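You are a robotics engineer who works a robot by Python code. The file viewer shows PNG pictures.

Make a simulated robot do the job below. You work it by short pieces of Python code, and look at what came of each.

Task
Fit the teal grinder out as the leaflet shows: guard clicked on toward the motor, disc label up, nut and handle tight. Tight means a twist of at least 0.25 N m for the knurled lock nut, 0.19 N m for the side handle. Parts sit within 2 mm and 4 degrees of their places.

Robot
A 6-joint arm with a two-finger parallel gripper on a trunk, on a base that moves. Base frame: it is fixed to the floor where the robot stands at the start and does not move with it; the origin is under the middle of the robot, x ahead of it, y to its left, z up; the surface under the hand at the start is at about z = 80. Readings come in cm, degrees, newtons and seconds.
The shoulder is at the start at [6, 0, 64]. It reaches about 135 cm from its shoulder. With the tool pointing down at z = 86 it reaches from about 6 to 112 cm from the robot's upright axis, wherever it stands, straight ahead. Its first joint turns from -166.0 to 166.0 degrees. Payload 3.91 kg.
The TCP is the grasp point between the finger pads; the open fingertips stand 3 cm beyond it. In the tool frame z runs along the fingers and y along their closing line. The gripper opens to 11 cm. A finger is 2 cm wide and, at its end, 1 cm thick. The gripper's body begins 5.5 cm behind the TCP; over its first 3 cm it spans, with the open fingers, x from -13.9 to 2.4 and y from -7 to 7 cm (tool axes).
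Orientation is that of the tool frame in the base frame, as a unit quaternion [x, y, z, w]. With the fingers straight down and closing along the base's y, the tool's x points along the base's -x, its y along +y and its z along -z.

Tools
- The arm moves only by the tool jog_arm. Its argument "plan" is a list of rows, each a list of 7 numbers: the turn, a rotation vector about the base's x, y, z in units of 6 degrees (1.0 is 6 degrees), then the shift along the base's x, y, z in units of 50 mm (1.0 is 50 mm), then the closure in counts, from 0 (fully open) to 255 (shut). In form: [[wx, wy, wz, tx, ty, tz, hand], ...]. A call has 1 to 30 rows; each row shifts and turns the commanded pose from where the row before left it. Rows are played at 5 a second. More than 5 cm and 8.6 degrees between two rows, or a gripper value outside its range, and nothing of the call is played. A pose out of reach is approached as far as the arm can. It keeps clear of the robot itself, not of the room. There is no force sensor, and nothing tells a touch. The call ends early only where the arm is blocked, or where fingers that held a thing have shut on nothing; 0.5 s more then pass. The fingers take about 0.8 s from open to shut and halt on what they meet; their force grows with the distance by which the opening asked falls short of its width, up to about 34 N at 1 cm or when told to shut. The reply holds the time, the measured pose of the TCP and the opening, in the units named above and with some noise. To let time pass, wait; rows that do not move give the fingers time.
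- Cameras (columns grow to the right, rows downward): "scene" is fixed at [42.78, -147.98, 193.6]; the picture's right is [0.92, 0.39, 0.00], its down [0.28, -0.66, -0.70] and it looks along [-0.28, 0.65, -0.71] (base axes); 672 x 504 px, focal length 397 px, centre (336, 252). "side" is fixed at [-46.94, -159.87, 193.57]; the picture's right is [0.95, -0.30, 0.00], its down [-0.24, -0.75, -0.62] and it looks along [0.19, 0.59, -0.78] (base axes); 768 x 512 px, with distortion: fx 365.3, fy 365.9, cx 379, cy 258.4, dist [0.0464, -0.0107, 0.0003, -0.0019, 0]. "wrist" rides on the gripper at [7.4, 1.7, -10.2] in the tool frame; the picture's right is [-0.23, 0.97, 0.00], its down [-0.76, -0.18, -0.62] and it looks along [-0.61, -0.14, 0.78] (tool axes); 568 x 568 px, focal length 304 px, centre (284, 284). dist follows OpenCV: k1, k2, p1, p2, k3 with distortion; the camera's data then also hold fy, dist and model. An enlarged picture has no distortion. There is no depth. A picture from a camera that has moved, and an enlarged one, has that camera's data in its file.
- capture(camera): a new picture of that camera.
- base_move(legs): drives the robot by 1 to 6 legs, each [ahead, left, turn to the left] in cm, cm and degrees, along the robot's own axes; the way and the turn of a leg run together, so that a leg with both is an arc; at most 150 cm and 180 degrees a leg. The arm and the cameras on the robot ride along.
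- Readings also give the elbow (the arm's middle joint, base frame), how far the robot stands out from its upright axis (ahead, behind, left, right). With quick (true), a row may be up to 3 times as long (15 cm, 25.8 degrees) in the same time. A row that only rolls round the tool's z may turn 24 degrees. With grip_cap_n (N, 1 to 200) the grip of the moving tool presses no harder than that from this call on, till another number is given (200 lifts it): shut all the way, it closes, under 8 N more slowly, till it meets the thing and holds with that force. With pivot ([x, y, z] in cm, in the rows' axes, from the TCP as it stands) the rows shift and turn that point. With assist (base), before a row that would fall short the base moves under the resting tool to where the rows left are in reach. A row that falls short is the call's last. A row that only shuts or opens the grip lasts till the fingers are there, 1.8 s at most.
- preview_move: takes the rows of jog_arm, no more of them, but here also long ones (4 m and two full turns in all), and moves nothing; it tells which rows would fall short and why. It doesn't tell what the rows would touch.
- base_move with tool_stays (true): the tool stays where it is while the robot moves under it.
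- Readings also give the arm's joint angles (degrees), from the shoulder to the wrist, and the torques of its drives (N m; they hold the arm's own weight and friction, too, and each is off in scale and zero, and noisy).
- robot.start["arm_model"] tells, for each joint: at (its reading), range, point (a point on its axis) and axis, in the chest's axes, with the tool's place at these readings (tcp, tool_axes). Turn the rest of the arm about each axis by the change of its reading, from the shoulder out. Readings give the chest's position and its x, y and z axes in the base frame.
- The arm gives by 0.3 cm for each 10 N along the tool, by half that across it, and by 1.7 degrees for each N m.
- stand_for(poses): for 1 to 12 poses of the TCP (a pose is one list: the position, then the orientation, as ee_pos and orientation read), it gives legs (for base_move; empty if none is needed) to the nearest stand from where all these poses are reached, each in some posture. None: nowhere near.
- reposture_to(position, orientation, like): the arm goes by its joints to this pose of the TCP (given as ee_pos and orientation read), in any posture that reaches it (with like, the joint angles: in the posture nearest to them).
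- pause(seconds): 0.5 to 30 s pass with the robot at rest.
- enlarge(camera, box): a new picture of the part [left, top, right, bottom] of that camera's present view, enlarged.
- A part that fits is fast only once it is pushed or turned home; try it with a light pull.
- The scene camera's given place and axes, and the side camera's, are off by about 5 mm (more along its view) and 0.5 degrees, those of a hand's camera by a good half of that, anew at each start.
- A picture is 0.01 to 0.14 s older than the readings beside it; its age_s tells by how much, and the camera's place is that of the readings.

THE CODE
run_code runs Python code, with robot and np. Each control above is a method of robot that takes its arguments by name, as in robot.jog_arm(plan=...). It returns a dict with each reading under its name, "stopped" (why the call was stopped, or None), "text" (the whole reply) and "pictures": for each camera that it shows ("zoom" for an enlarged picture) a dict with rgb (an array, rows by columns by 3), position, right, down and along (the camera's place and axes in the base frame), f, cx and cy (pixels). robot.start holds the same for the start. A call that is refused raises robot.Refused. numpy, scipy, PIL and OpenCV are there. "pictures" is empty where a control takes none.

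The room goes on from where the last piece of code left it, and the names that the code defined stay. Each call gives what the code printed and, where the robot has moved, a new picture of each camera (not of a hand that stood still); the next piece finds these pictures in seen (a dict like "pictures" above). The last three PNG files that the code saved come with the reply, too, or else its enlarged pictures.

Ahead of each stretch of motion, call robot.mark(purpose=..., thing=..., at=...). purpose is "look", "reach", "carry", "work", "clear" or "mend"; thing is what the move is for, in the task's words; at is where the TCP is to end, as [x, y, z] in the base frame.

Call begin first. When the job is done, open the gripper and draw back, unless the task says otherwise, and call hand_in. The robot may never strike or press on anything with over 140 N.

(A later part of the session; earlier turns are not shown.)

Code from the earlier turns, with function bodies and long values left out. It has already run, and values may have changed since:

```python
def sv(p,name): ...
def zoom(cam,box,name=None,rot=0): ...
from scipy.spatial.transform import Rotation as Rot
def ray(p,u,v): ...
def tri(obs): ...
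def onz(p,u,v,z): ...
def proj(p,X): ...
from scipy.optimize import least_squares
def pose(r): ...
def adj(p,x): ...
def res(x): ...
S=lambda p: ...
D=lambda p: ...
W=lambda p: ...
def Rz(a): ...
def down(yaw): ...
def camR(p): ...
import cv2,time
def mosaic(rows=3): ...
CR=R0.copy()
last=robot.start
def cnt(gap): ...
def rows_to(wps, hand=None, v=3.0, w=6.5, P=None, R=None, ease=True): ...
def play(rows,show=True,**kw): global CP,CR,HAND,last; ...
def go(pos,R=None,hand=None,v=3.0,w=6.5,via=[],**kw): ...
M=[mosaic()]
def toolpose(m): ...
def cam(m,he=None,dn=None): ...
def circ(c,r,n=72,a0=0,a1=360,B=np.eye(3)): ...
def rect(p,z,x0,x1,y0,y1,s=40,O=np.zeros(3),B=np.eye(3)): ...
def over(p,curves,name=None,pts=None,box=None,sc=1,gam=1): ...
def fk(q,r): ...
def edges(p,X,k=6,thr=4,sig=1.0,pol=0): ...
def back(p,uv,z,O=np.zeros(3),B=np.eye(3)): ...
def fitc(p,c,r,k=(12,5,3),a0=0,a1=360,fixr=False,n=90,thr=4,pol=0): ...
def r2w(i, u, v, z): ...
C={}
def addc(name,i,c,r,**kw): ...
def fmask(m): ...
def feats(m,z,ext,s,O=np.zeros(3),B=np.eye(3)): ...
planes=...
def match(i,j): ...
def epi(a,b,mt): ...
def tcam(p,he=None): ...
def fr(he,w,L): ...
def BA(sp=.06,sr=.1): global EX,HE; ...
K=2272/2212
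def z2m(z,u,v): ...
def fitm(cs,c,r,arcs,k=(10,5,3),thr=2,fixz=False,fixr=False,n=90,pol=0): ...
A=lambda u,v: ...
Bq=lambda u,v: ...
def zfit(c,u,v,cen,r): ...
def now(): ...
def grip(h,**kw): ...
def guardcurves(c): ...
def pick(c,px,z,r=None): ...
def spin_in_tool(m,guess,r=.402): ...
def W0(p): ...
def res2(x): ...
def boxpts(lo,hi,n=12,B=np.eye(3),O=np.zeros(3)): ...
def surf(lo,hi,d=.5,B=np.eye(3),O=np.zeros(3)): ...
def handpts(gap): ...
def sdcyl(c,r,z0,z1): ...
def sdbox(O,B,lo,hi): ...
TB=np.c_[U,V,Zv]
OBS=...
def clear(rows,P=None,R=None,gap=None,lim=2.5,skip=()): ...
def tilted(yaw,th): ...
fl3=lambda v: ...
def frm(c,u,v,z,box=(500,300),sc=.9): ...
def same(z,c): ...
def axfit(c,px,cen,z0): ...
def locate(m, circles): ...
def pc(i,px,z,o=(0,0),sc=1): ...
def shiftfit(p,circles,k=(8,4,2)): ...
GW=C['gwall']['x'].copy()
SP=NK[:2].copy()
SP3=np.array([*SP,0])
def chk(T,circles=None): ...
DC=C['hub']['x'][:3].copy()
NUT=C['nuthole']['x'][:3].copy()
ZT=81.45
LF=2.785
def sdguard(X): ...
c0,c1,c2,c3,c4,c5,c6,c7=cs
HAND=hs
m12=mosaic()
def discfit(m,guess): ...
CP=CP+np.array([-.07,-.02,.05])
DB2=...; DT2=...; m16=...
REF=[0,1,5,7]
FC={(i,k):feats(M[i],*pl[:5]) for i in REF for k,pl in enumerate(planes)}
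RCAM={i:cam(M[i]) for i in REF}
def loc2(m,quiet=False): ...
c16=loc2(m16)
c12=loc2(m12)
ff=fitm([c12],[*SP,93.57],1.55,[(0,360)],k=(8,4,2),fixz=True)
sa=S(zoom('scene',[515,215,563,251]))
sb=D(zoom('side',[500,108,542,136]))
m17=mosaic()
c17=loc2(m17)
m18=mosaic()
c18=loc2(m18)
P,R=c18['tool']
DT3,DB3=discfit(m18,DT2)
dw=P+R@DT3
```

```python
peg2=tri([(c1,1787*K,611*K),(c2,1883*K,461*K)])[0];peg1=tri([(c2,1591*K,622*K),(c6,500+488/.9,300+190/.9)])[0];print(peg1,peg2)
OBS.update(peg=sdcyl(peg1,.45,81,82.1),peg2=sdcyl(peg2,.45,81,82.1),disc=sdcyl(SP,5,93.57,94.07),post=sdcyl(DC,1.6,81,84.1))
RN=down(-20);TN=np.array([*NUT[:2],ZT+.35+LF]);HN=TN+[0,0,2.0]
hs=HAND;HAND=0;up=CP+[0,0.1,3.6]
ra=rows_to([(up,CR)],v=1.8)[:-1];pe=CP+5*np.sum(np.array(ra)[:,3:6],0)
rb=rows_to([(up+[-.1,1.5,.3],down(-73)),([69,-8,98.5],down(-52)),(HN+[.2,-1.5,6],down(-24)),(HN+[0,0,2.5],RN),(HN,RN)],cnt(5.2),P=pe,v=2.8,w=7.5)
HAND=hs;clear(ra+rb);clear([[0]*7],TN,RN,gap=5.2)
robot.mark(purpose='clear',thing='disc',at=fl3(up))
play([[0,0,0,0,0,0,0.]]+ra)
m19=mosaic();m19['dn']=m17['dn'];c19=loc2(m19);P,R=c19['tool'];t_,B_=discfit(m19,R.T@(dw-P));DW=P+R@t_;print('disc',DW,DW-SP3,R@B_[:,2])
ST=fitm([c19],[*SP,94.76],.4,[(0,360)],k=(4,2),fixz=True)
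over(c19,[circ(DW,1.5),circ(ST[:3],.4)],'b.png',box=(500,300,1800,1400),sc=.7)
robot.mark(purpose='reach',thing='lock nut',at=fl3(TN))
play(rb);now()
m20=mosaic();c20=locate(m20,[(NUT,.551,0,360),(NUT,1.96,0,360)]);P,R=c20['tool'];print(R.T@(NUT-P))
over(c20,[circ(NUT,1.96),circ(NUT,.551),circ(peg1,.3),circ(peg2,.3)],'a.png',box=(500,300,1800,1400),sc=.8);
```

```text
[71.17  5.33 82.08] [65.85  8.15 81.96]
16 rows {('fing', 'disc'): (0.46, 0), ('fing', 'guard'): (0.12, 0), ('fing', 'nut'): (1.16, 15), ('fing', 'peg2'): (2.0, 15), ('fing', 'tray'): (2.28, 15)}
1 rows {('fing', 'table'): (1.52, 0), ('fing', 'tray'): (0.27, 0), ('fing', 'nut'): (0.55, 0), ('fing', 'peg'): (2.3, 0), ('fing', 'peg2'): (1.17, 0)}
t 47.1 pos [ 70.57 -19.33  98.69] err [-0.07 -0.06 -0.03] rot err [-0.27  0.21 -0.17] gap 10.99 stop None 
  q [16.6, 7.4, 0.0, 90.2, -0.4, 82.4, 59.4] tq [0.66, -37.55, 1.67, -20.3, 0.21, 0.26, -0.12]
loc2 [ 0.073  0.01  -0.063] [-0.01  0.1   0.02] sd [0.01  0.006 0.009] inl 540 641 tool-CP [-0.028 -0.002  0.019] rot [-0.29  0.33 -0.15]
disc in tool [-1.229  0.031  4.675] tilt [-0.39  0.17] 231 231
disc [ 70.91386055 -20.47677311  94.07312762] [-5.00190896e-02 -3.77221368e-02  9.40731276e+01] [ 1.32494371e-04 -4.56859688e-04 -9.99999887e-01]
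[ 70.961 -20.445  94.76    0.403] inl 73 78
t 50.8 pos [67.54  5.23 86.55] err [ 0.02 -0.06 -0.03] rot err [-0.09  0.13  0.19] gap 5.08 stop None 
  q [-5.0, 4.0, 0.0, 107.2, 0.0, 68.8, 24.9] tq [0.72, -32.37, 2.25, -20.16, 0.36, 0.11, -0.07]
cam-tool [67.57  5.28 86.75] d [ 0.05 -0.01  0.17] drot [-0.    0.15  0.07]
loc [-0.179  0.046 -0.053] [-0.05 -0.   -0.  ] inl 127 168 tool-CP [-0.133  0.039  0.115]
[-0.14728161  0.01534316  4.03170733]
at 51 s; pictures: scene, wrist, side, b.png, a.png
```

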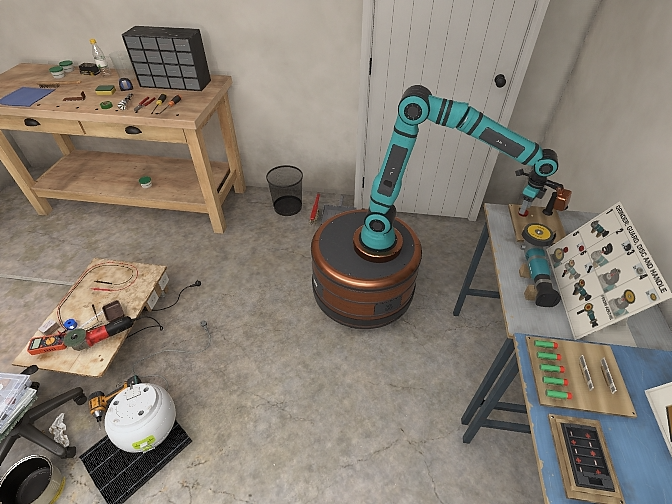

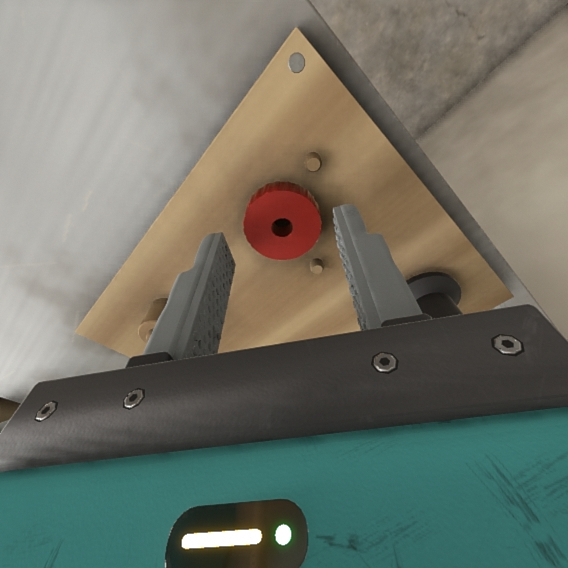

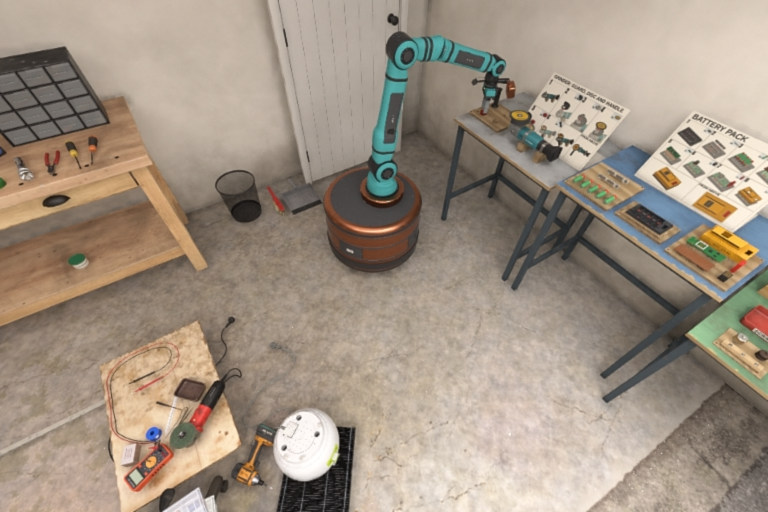

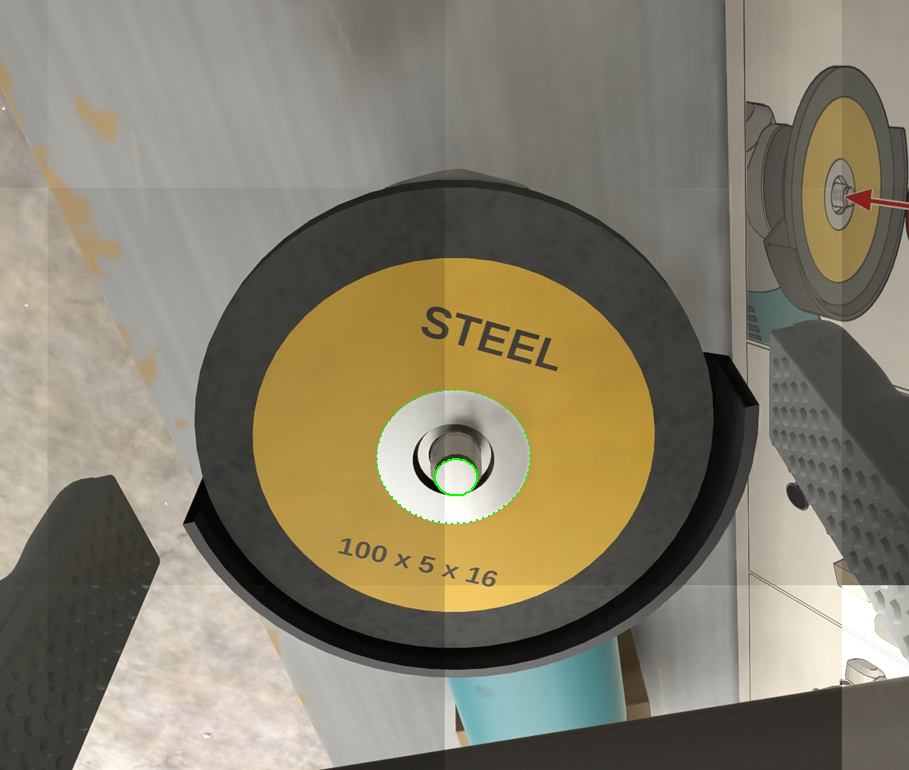

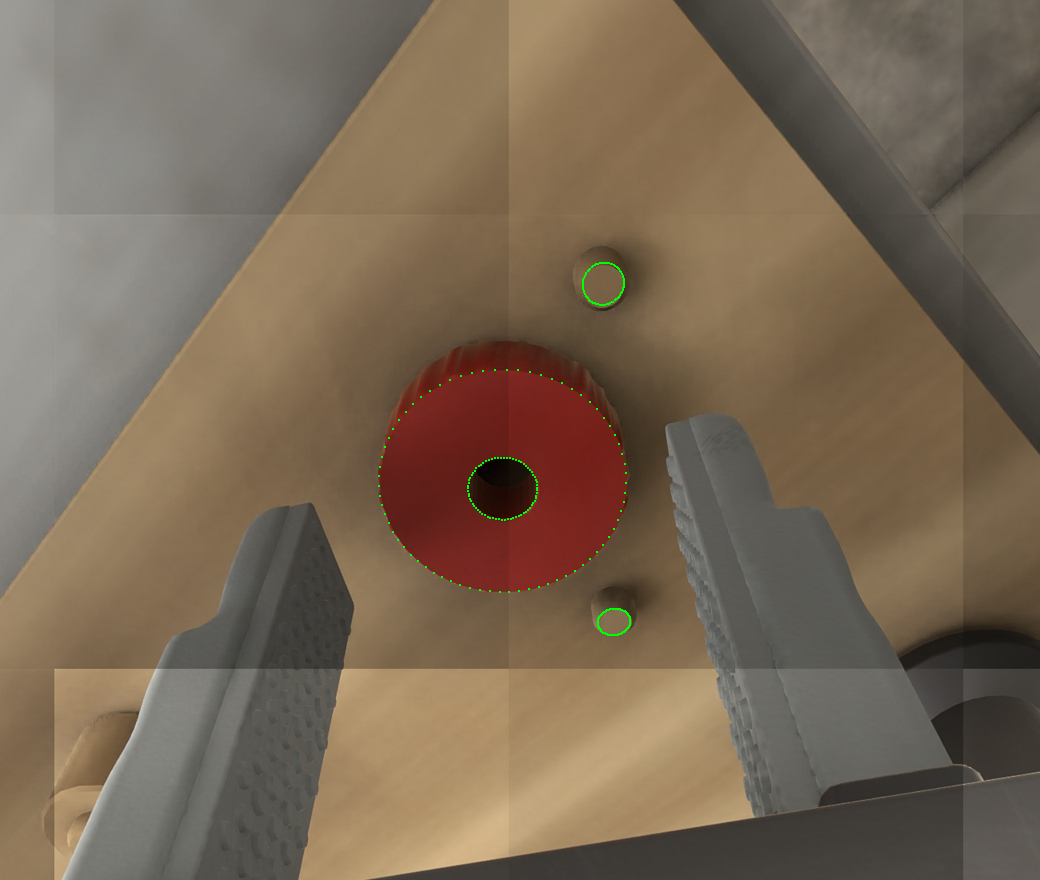

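```python
d=R@(R.T@(NUT-P)-[0,0,2.1])
go(CP+d,v=.8)
m21=mosaic();m21['dn']=m20['dn'];c21=locate(m21,[(NUT,.551,0,360),(NUT,1.96,0,360),(C['screw1']['x'][:3],.312,0,360)]);P,R=c21['tool'];e=R.T@(NUT-P);print(e)
d=R@(e-[0,0,2.1])
pre=[[0,0,0,*map(float,d/5),HAND]] if np.linalg.norm(d)>.04 else []
play(pre+[[0,0,0,0,0,0,255.]],grip_cap_n=25)
m22=mosaic();m22['dn']=m21['dn'];t=tcam(m22)
na=fitm([t],[0,0,2.1],1.96,[[(-70,70),(110,250)]],k=(10,4,2),fixr=True);nh=fitm([t],na[:3],.551,[(0,360)],k=(4,2),fixz=True)
c22=locate(m22,[(C['screw1']['x'][:3],.312,0,360),(peg1,.3,0,360),(peg2,.3,0,360)]);P,R=c22['tool'];print(R.T@(NUT-P))
over(t,[circ(na[:3],na[3]),circ(nh[:3],nh[3])],'a.png',box=(850,700,1450,1250),sc=1.6,gam=.7);
```

```text
t 52.0 pos [67.65  5.15 84.63] err [-0.01 -0.1  -0.02] rot err [-0.09  0.13  0.19] gap 5.08 stop None 
  q [-4.8, 4.7, 0.0, 108.5, 0.0, 66.8, 24.7] tq [0.3, -33.01, 1.53, -20.02, 0.2, -0.04, -0.07]
loc [-0.136  0.079  0.063] [-0.24 -0.18  0.12] inl 154 245 tool-CP [-0.097 -0.059  0.1  ]
[0.07588534 0.08076787 2.08500925]
t 53.7 pos [67.7   5.25 84.7 ] err [ 0.08 -0.1   0.03] rot err [-0.21  0.15  0.08] gap 3.92 stop None 
  q [-5.0, 4.7, 0.0, 108.5, -0.3, 66.8, 25.1] tq [1.18, -33.32, 2.03, -18.67, 0.19, 0.15, -0.03]
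[-0.036 -0.03   2.08   1.96 ] inl 153 166
[-0.016 -0.028  2.08   0.537] inl 70 74
loc [-0.176  0.096  0.053] [-0.22 -0.38 -0.11] inl 130 226 tool-CP [-0.129 -0.007  0.059]
[-0.03714111 -0.03002379  2.05985218]
at 54 s; pictures: scene, wrist, side, a.png
```

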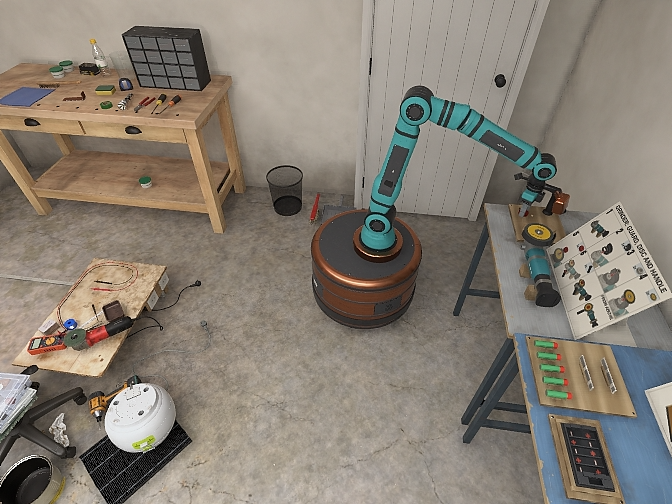

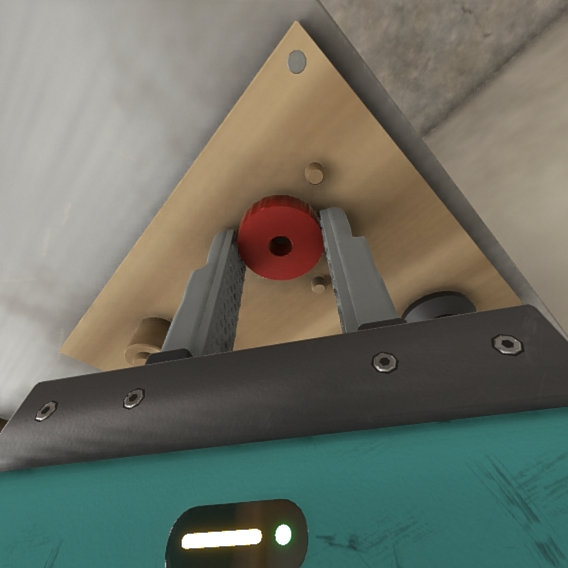

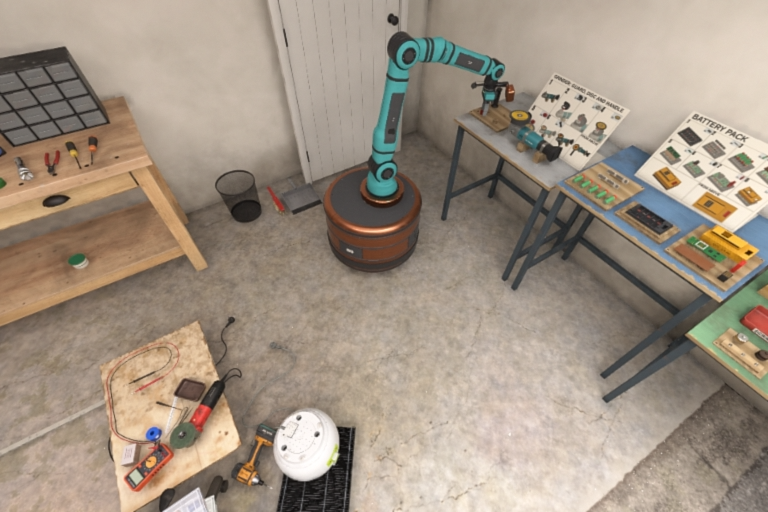

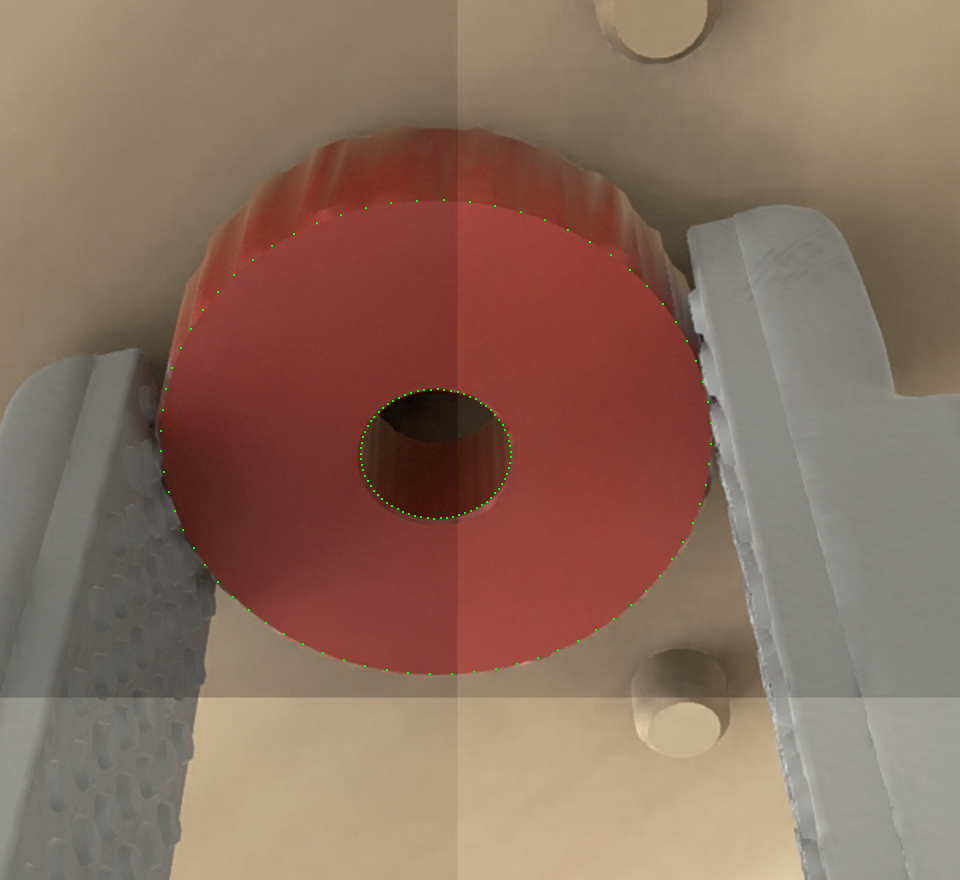

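```python
NT=np.array([-.035,-.03,2.07]);RS=down(148);HS=SP3+[0,0,96.4]-RS@NT
rb=rows_to([(CP+[0,0,3],CR),(CP+[0,-.5,7.5],down(-10)),([68,1,97],down(20)),([69.3,-8,99.3],down(80)),(HS+[-.1,1,1.2],down(140)),(HS+[0,0,.8],down(147)),(HS,RS)],v=2.4,w=8.2);clear(rb,gap=4,skip=('nut',))
print(robot.preview_move(plan=rb)['text'])
robot.mark(purpose='carry',thing='lock nut',at=fl3(HS-[0,0,.55]))
r=play(rb);print(r['text']);now()
m23=mosaic();c23=locate(m23,[(DW,3.894,0,360)]);P,R=c23['tool'];print(P+R@NT-SP3)
t_,B_=discfit(m23,R.T@(DW-P))
over(c23,[circ(DW,3.894),circ(GW[:3],GW[3]),circ(P+R@NT,1.96)],'a.png',box=(500,300,1800,1400),sc=.8)
zoom('scene',[515,215,563,251],'b.png');zoom('side',[500,108,542,136],'c.png');
```

```text
24 rows {('fing', 'table'): (2.0, 0), ('fing', 'tray'): (0.75, 0), ('fing', 'peg'): (2.03, 0), ('fing', 'peg2'): (1.17, 0), ('fing', 'spindle'): (1.7, 23), ('fing', 'disc'): (1.54, 23), ('fing', 'flange'): (2.07, 23)}
every row is in reach
t 59.7 pos [ 70.99 -20.53  98.43] err [ 0.01 -0.05 -0.04] rot err [ 0.17  0.19 -0.27] gap 3.92 stop None 
  q [17.6, 8.1, 0.0, 89.6, 0.2, 82.2, -165.4] tq [0.17, -38.23, 2.84, -20.08, 0.2, 0.22, -0.02]
t: 59.7
ee_pos: [70.99, -20.53, 98.43]
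orientation: [0.961, -0.278, -0.002, -0.001]
finger_gap: 3.92
joint angles: [17.6, 8.1, 0.0, 89.6, 0.2, 82.2, -165.4]
joint torques: [0.17, -38.23, 2.84, -20.08, 0.2, 0.22, -0.02]
elbow: [18.55, -3.97, 122.05]
joints allow a turn about the tool's z of: [330.0, 0.0]
robot x, y, heading: [-0.47, -0.16, -0.1]
stands out: [78.8, 30.5, 30.5, 30.5]
chest position: [6.3, -0.12, 63.97]
chest axes: [[1.0, 0.0, -0.0036], [0.0, 1.0, 0.0008], [0.0036, -0.0008, 1.0]]
cam-tool [ 70.98 -20.47  98.66] d [-0.    0.01  0.19] drot [ 0.21  0.08 -0.15]
loc [ 0.074 -0.158 -0.126] [-0.01  0.    0.  ] inl 71 75 tool-CP [ 0.073 -0.146  0.061]
[ 7.01520481e-02 -1.39064265e-01  9.64610281e+01]
disc in tool [-0.184 -0.047  4.46 ] tilt [-0.11  0.15] 88 94
at 60 s; pictures: scene, wrist, side, a.png, b.png, c.png
```

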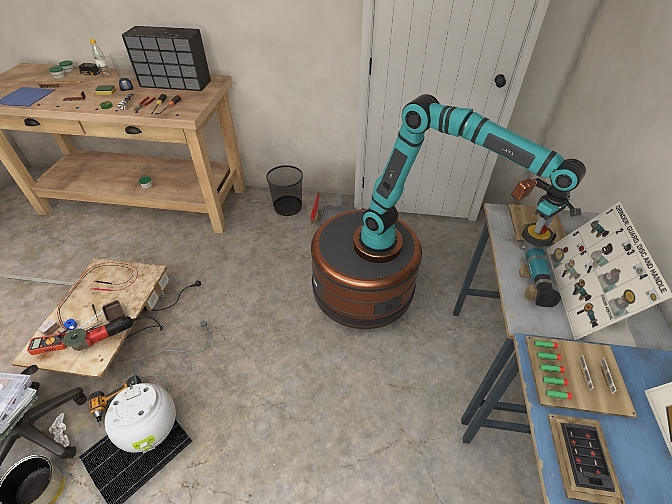

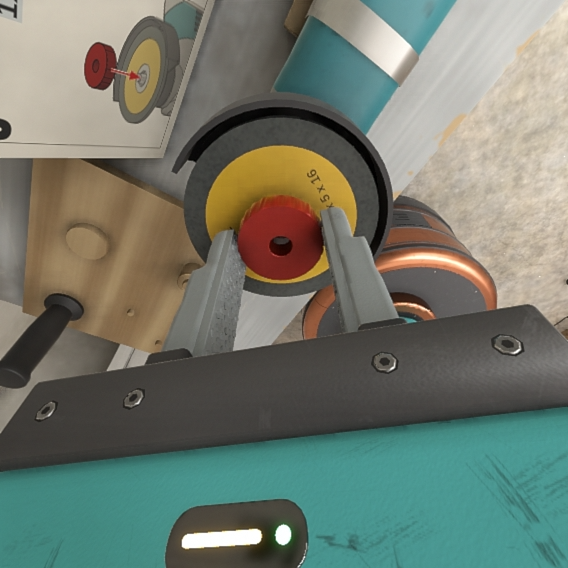

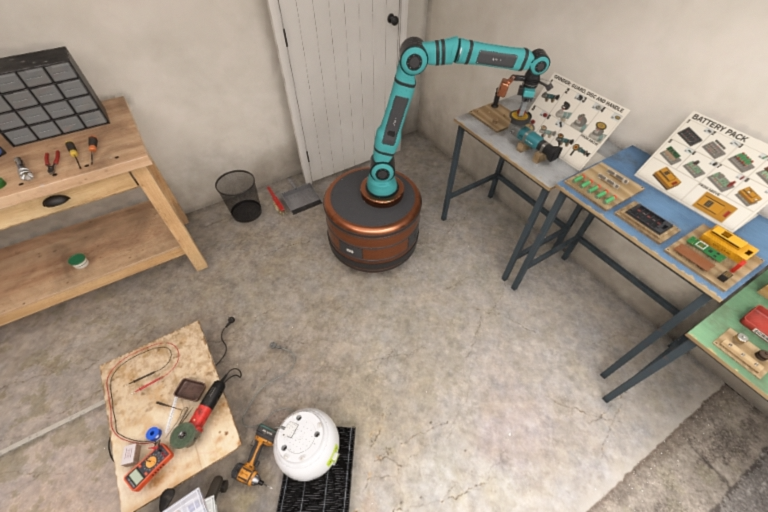

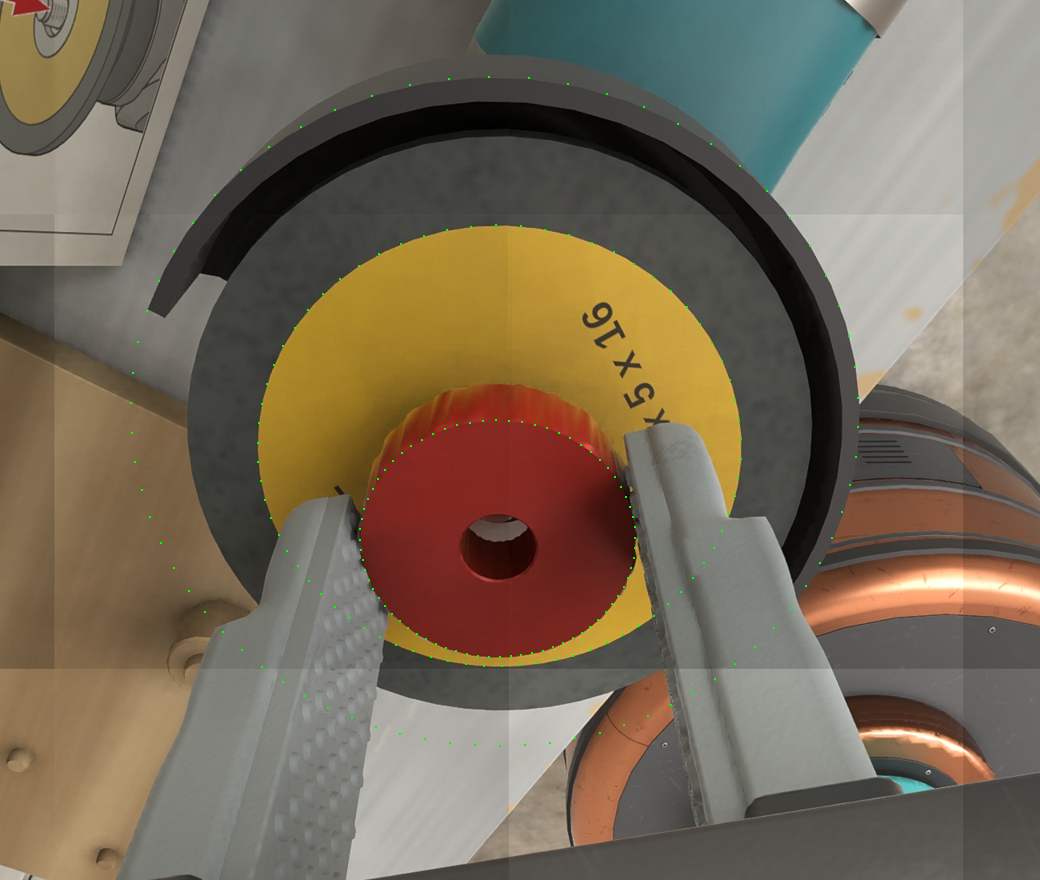

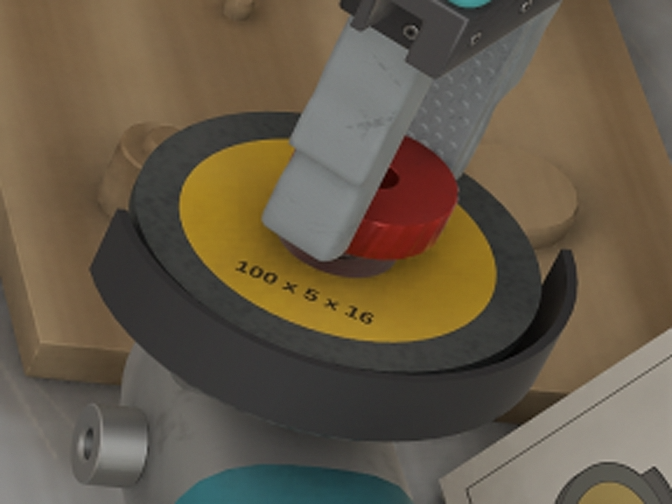

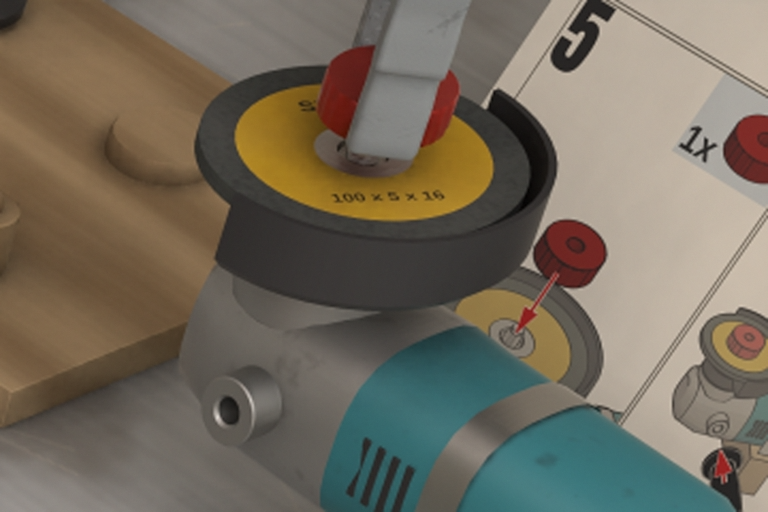

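```python
def mos2():
    im=np.zeros((1704,2272,3),np.uint8)
    for j in range(3):
        for i in(1,2):
            p=zoom('wrist',[142*i,142*j,142*i+142,142*j+142]);im[568*j:568*j+568,568*i:568*i+568]=p['rgb']
    q=dict(p);q['cx']=q['cy']=1136.;q['rgb']=im;q['read']=last;return q
def nutstate(name=None):
    global mN,NW
    m=mos2();m['dn']=mN['dn'];c=locate(m,[(DW,3.894,0,360)]);P,R=c['tool'];mN=m
    na=fitm([tcam(m)],NT,1.96,[[(-70,70),(110,250)]],k=(10,4,2),fixr=True)
    NW=P+R@NT-SP3;print('nut off',NW.round(3),'gap to disc',round(NW[2]-1.2-DW[2],3))
    if name:over(c,[circ(DW,3.894),circ(GW[:3],GW[3]),circ(P+R@NT,1.96)],name,box=(568,300,1704,1400),sc=.6)
    return c
mN=m23
go(CP+[-.07,.139,-.35],v=.3);nutstate()
d=-NW*[1,1,0]
go(CP+d+[0,0,-(NW[2]-1.2-94.76)-.3],via=[(CP+d+[0,0,-.08],CR)],v=.16);nutstate('a.png');
```

```text
t 60.6 pos [ 70.71 -20.36  98.21] err [-0.2  -0.02  0.09] rot err [ 0.17  0.19 -0.27] gap 3.92 stop None 
  q [17.5, 7.9, 0.0, 90.1, 0.2, 81.9, -165.4] tq [-0.26, -37.7, 2.51, -20.53, 0.34, 0.3, -0.1]
loc [ 0.228 -0.071 -0.101] [ 0.01 -0.01 -0.  ] inl 65 68 tool-CP [ 0.019 -0.152  0.107]
[-0.042 -0.031  2.085  1.96 ] inl 162 165
nut off [-5.3000e-02 -8.0000e-03  9.6158e+01] gap to disc 0.884
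t 61.7 pos [ 70.98 -20.41  97.83] err [ 0.02 -0.07  0.21] rot err [ 0.14  0.08 -0.27] gap 3.92 stop None 
  q [17.5, 8.0, 0.0, 90.3, 0.1, 81.5, -165.3] tq [0.98, -34.23, 2.39, -17.5, 0.23, 0.49, -0.05]
loc [ 0.266 -0.102  0.044] [ 0.02 -0.01  0.  ] inl 69 72 tool-CP [ 0.009 -0.136  0.299]
[-0.07  -0.036  2.138  1.96 ] inl 161 166
nut off [-1.1000e-02  1.4000e-02  9.5851e+01] gap to disc 0.578
at 62 s; pictures: scene, wrist, side, a.png
```

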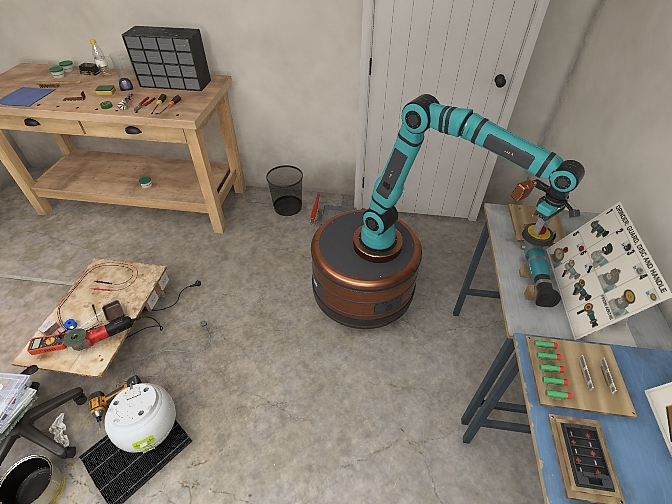

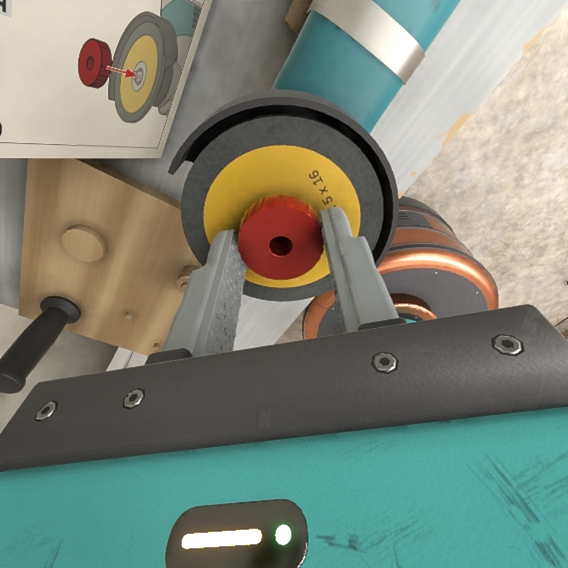

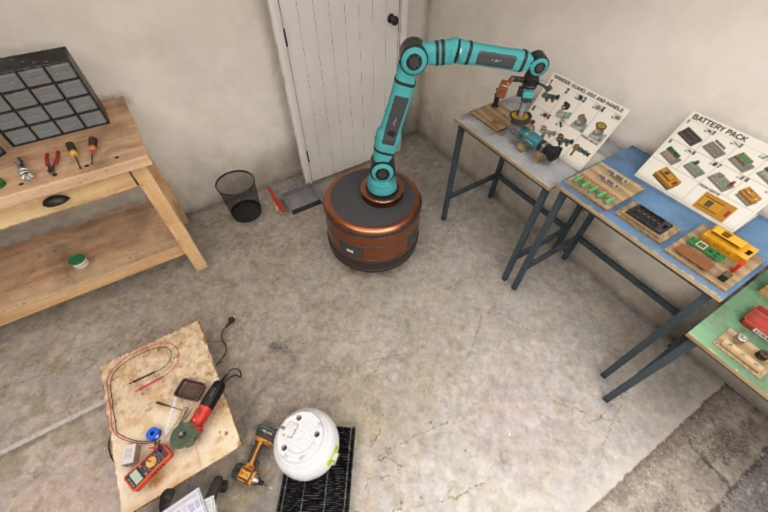

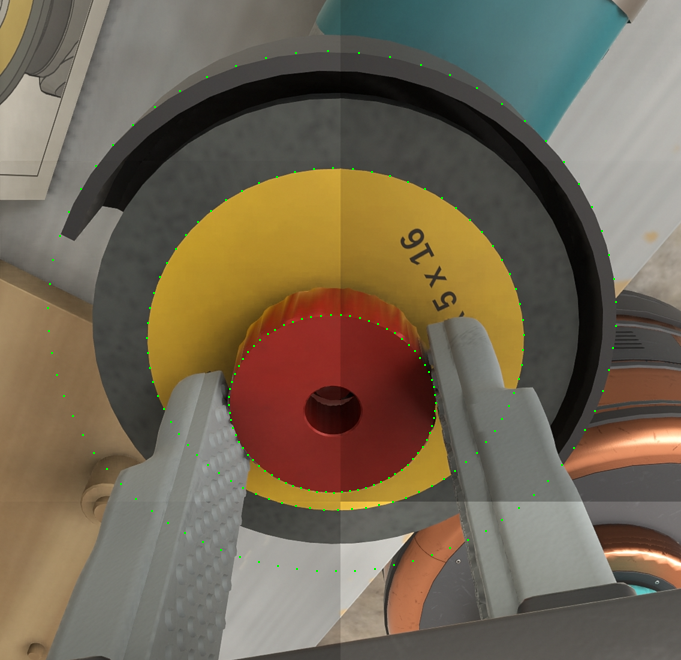

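```python
def roll(deg,step=15,hand=None,**kw):
    n=int(np.ceil(abs(deg)/step));wt=np.r_[.5,np.ones(n-1),.5] if n>2 else np.ones(n);ax=CR[:,2]
    return [[*map(float,ax*deg*w/wt.sum()/6),0,0,0,HAND if hand is None else hand] for w in wt]
robot.mark(purpose='work',thing='lock nut',at=[float(SP[0]),float(SP[1]),97.35])
r=play(roll(120,12));nutstate('a.png');
```

```text
t 64.4 pos [ 70.86 -20.46  97.78] err [-0.1  -0.12  0.16] rot err [ 0.08 -0.33  0.35] gap 3.92 stop None 
  q [17.5, 7.9, 0.0, 90.5, 0.2, 81.1, -45.8] tq [1.01, -37.44, 1.53, -16.4, 0.57, 1.47, -0.1]
loc [-0.085  0.015  0.127] [-0.03 -0.02 -0.  ] inl 71 74 tool-CP [-0.04  -0.095  0.247]
[-0.074 -0.037  2.143  1.96 ] inl 159 168
nut off [1.10e-02 1.00e-03 9.58e+01] gap to disc 0.527
at 64 s; pictures: scene, wrist, side, a.png
```

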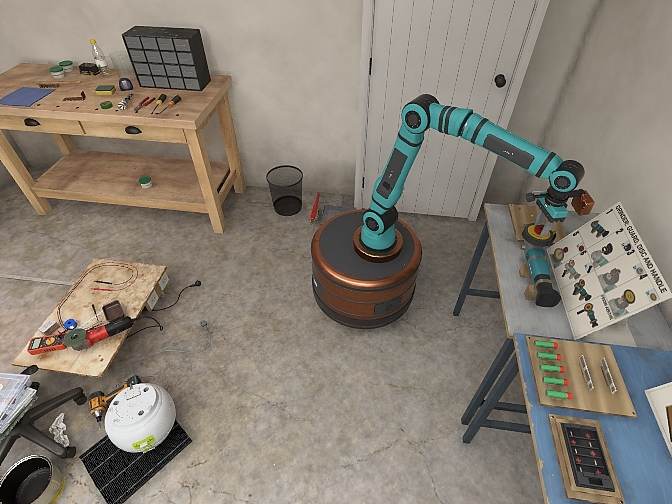

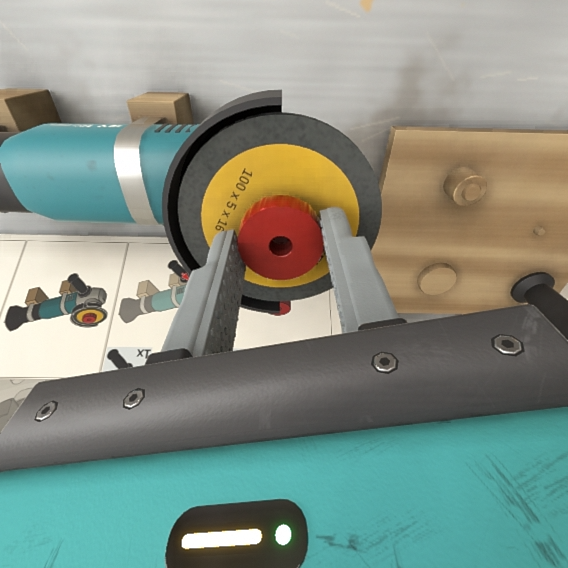

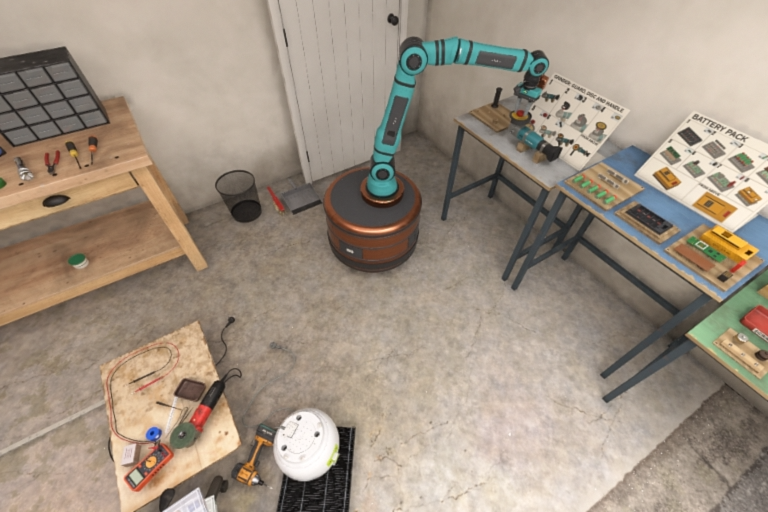

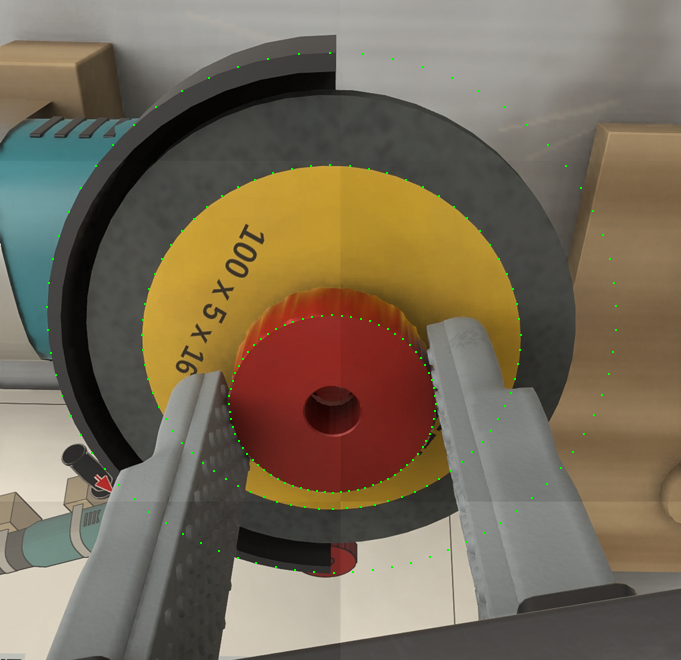

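```python
r=play(roll(210,20));nutstate('a.png');print(r["joints allow a turn about the tool's z of"])
```

```text
t 67.2 pos [ 70.96 -20.33  97.79] err [-0.    0.01  0.17] rot err [-0.11  0.23  0.28] gap 3.92 stop None 
  q [17.4, 8.1, 0.0, 90.4, -0.2, 81.5, 164.3] tq [-2.43, -37.34, 1.49, -19.65, 0.98, 0.24, -0.04]
loc [ 0.134 -0.008  0.039] [0.05 0.   0.  ] inl 72 75 tool-CP [ 0.038 -0.111  0.158]
[-0.077 -0.033  2.126  1.96 ] inl 158 163
nut off [-5.0000e-03  1.5000e-02  9.5711e+01] gap to disc 0.437
[0.0, -330.0]
at 67 s; pictures: scene, wrist, side, a.png
```

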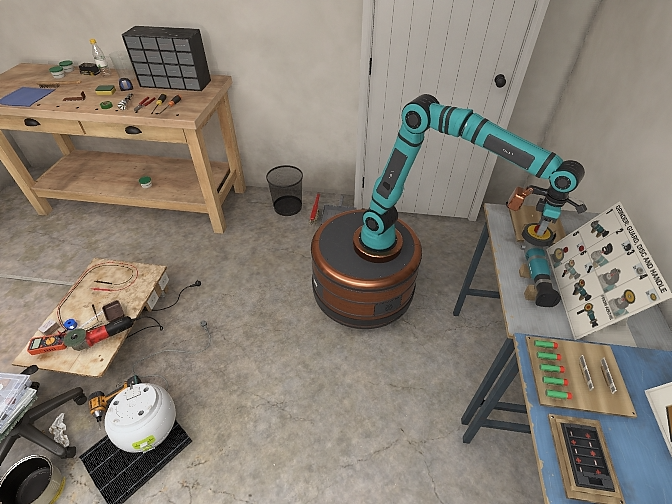

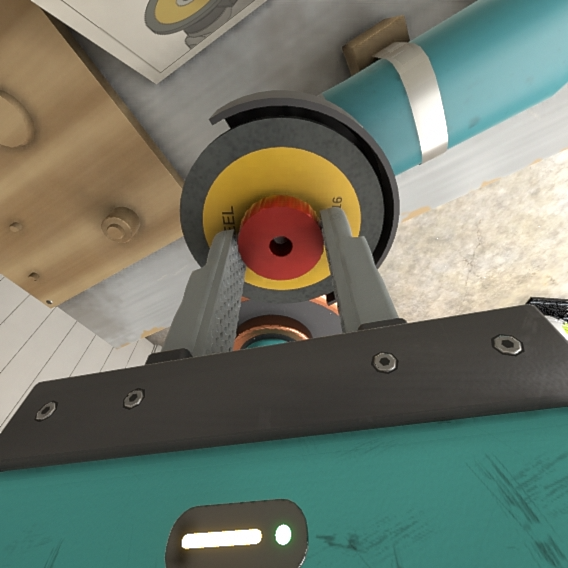

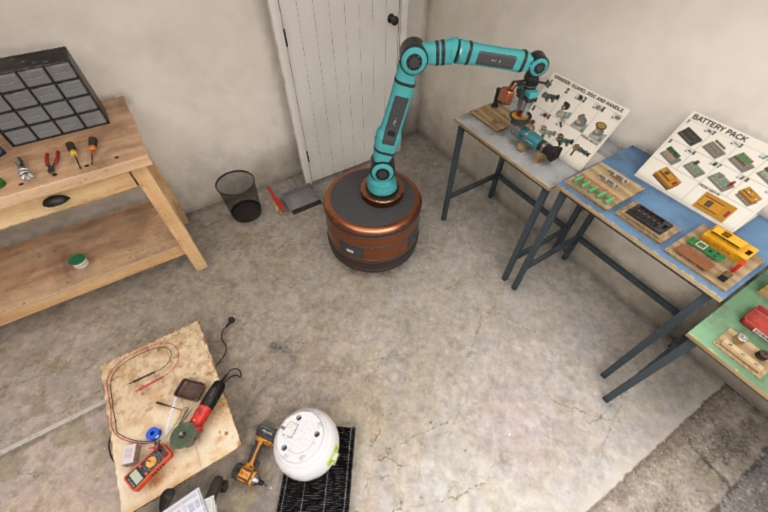

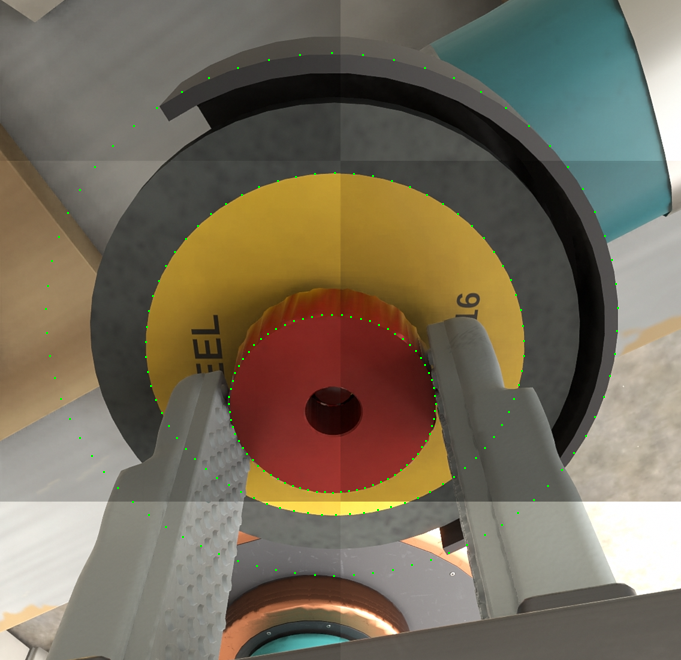

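```python
def feed(rows,d):
    tot=sum(np.linalg.norm(x[:3]) for x in rows)
    for x in rows:x[3:6]=map(float,np.array(d)*np.linalg.norm(x[:3])/tot/5)
    return rows
ho=cnt(5.0)
rows=[[0,0,0,0,0,0,ho]]+feed(roll(-330,23.7,hand=ho),[0,0,.03])
try:r=play(rows)
except robot.Refused as e:
    print('refused',e);r=play([[0,0,0,0,0,0,ho]]+roll(-330,23.7,hand=ho))
nutstate('a.png');zoom('side',[500,108,542,136],'c.png');
```

```text
t 71.2 pos [ 70.97 -20.3   97.66] err [0.01 0.04 0.01] rot err [0.43 0.24 0.2 ] gap 4.98 stop None 
  q [17.5, 8.2, 0.0, 90.4, 0.3, 81.6, -165.8] tq [-0.61, -38.37, 2.33, -20.4, 0.46, 0.22, -0.07]
loc [ 0.22  -0.018  0.049] [ 0.06 -0.08  0.  ] inl 70 78 tool-CP [ 0.076 -0.139  0.021]
[-0.126 -0.006  2.043  1.96 ] inl 158 168
nut off [5.1000e-02 1.9000e-02 9.5604e+01] gap to disc 0.331
at 71 s; pictures: scene, wrist, side, a.png, c.png
```

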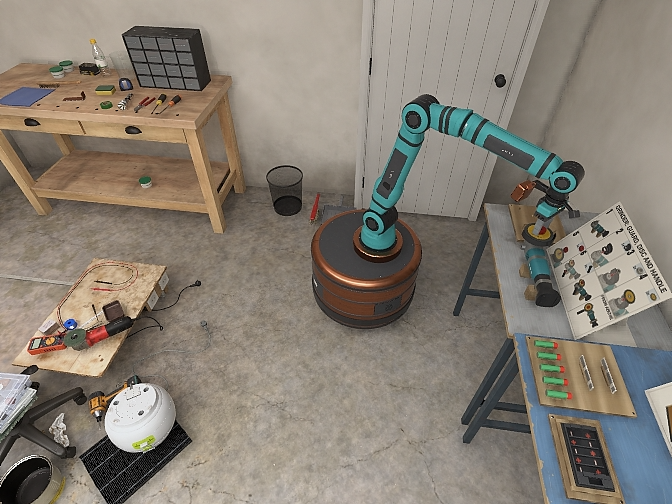

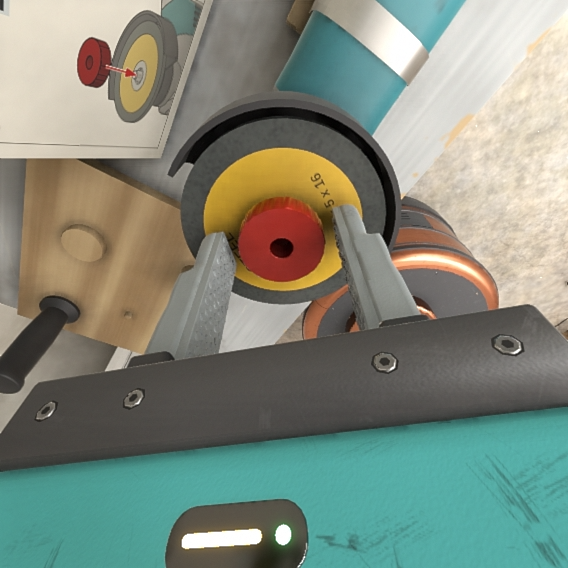

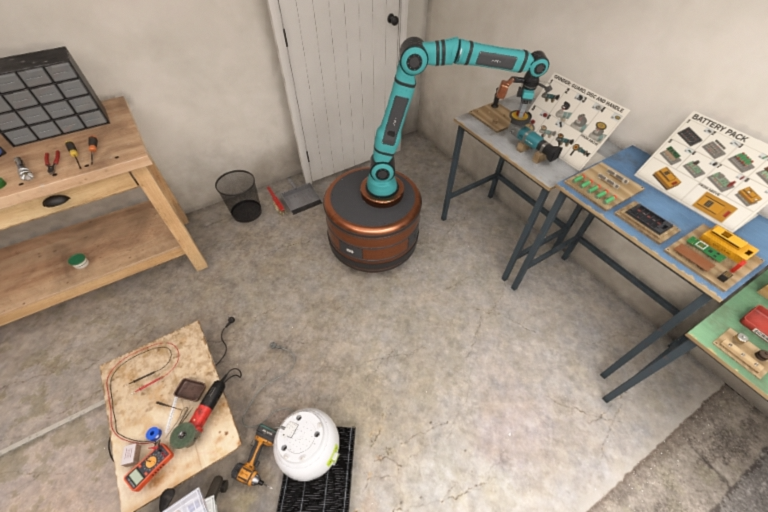

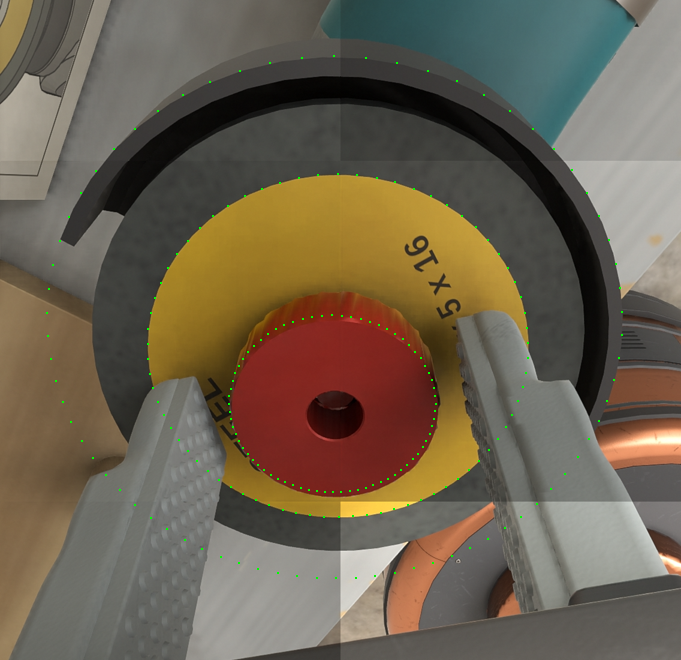

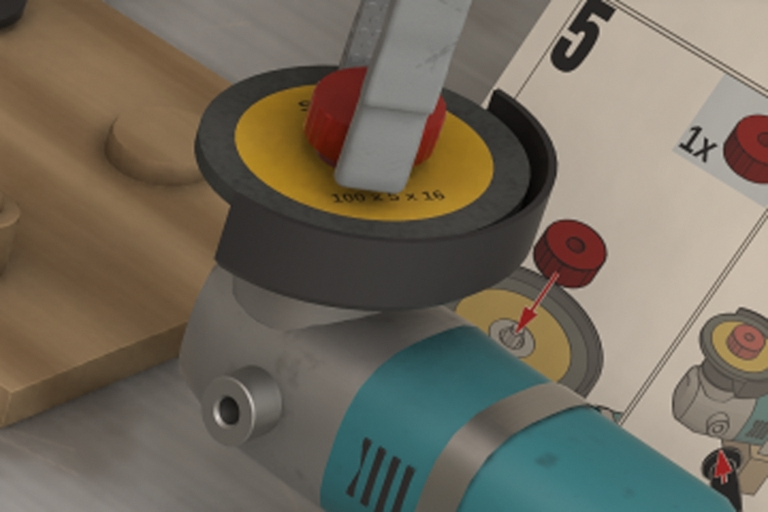

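```python
def nutstate(name=None):
    global mN,NW
    m=mos2();m['dn']=mN['dn'];c=locate(m,[(DW,3.894,0,360)]);P,R=c['tool'];mN=m;t=tcam(m)
    na=fitm([t],R.T@(SP3+[0,0,NW[2]]-P),1.96,[[(-70,70),(110,250)]],k=(14,6,2),fixr=True)
    o=c['position'];d=P+R@na[:3]-o;s=(SP-o[:2])@d[:2]/(d[:2]@d[:2]);NW=o+s*d-SP3
    print('nut on axis',NW.round(3),'gap to disc',round(NW[2]-1.2-DW[2],3),'tcp',(P-SP3).round(3))
    if name:over(c,[circ(DW,3.894),circ(GW[:3],GW[3]),circ(NW+SP3,1.96)],name,box=(568,300,1704,1400),sc=.6)
    return c
r=play([[0,0,0,-.05/5,.015/5,.06/5,HAND],[0,0,0,0,0,0,255.]]+feed(roll(330,22,hand=255.),[0,0,-.1375]),grip_cap_n=12);nutstate()
if abs(r['joint torques'][6])<.25:
    play([[0,0,0,0,0,0,ho]]+feed(roll(-330,23.7,hand=ho),[0,0,.05]),show=False)
    r=play([[0,0,0,0,0,0,255.]]+feed(roll(330,22,hand=255.),[0,0,-.1375]));nutstate('a.png')
zoom('side',[500,108,542,136],'c.png');
```

```text
t 76.2 pos [ 70.84 -20.47  97.54] err [-0.07 -0.15 -0.03] rot err [-0.12 -0.11 -0.41] gap 3.93 stop None 
  q [17.4, 7.9, 0.0, 90.8, -0.1, 80.9, 164.9] tq [-0.9, -37.99, 2.1, -19.52, 0.46, 0.96, 0.03]
loc [ 0.099 -0.073  0.029] [ 0.03 -0.02  0.  ] inl 73 73 tool-CP [ 0.124 -0.131  0.006]
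[-0.11  -0.029  2.033  1.96 ] inl 157 170
nut on axis [1.0000e-03 4.0000e-03 9.5601e+01] gap to disc 0.328 tcp [ 7.2000e-02 -1.3000e-02  9.7581e+01]
t 84.9 pos [ 71.05 -20.52  97.45] err [ 0.14 -0.2  -0.04] rot err [ 0.11 -0.35 -0.18] gap 3.82 stop None 
  q [17.5, 7.9, 0.0, 90.9, 0.2, 80.6, 164.6] tq [2.16, -40.53, 1.14, -19.19, 0.08, 2.01, -0.16]
loc [ 0.113 -0.152  0.083] [ 0.01 -0.01  0.  ] inl 71 75 tool-CP [ 0.19  -0.148 -0.031]
[-0.175 -0.026  2.026  1.96 ] inl 136 152
nut on axis [-1.0000e-03 -2.0000e-03  9.5467e+01] gap to disc 0.194 tcp [ 1.3800e-01 -3.0000e-02  9.7456e+01]
at 85 s; pictures: scene, wrist, side, a.png, c.png
```

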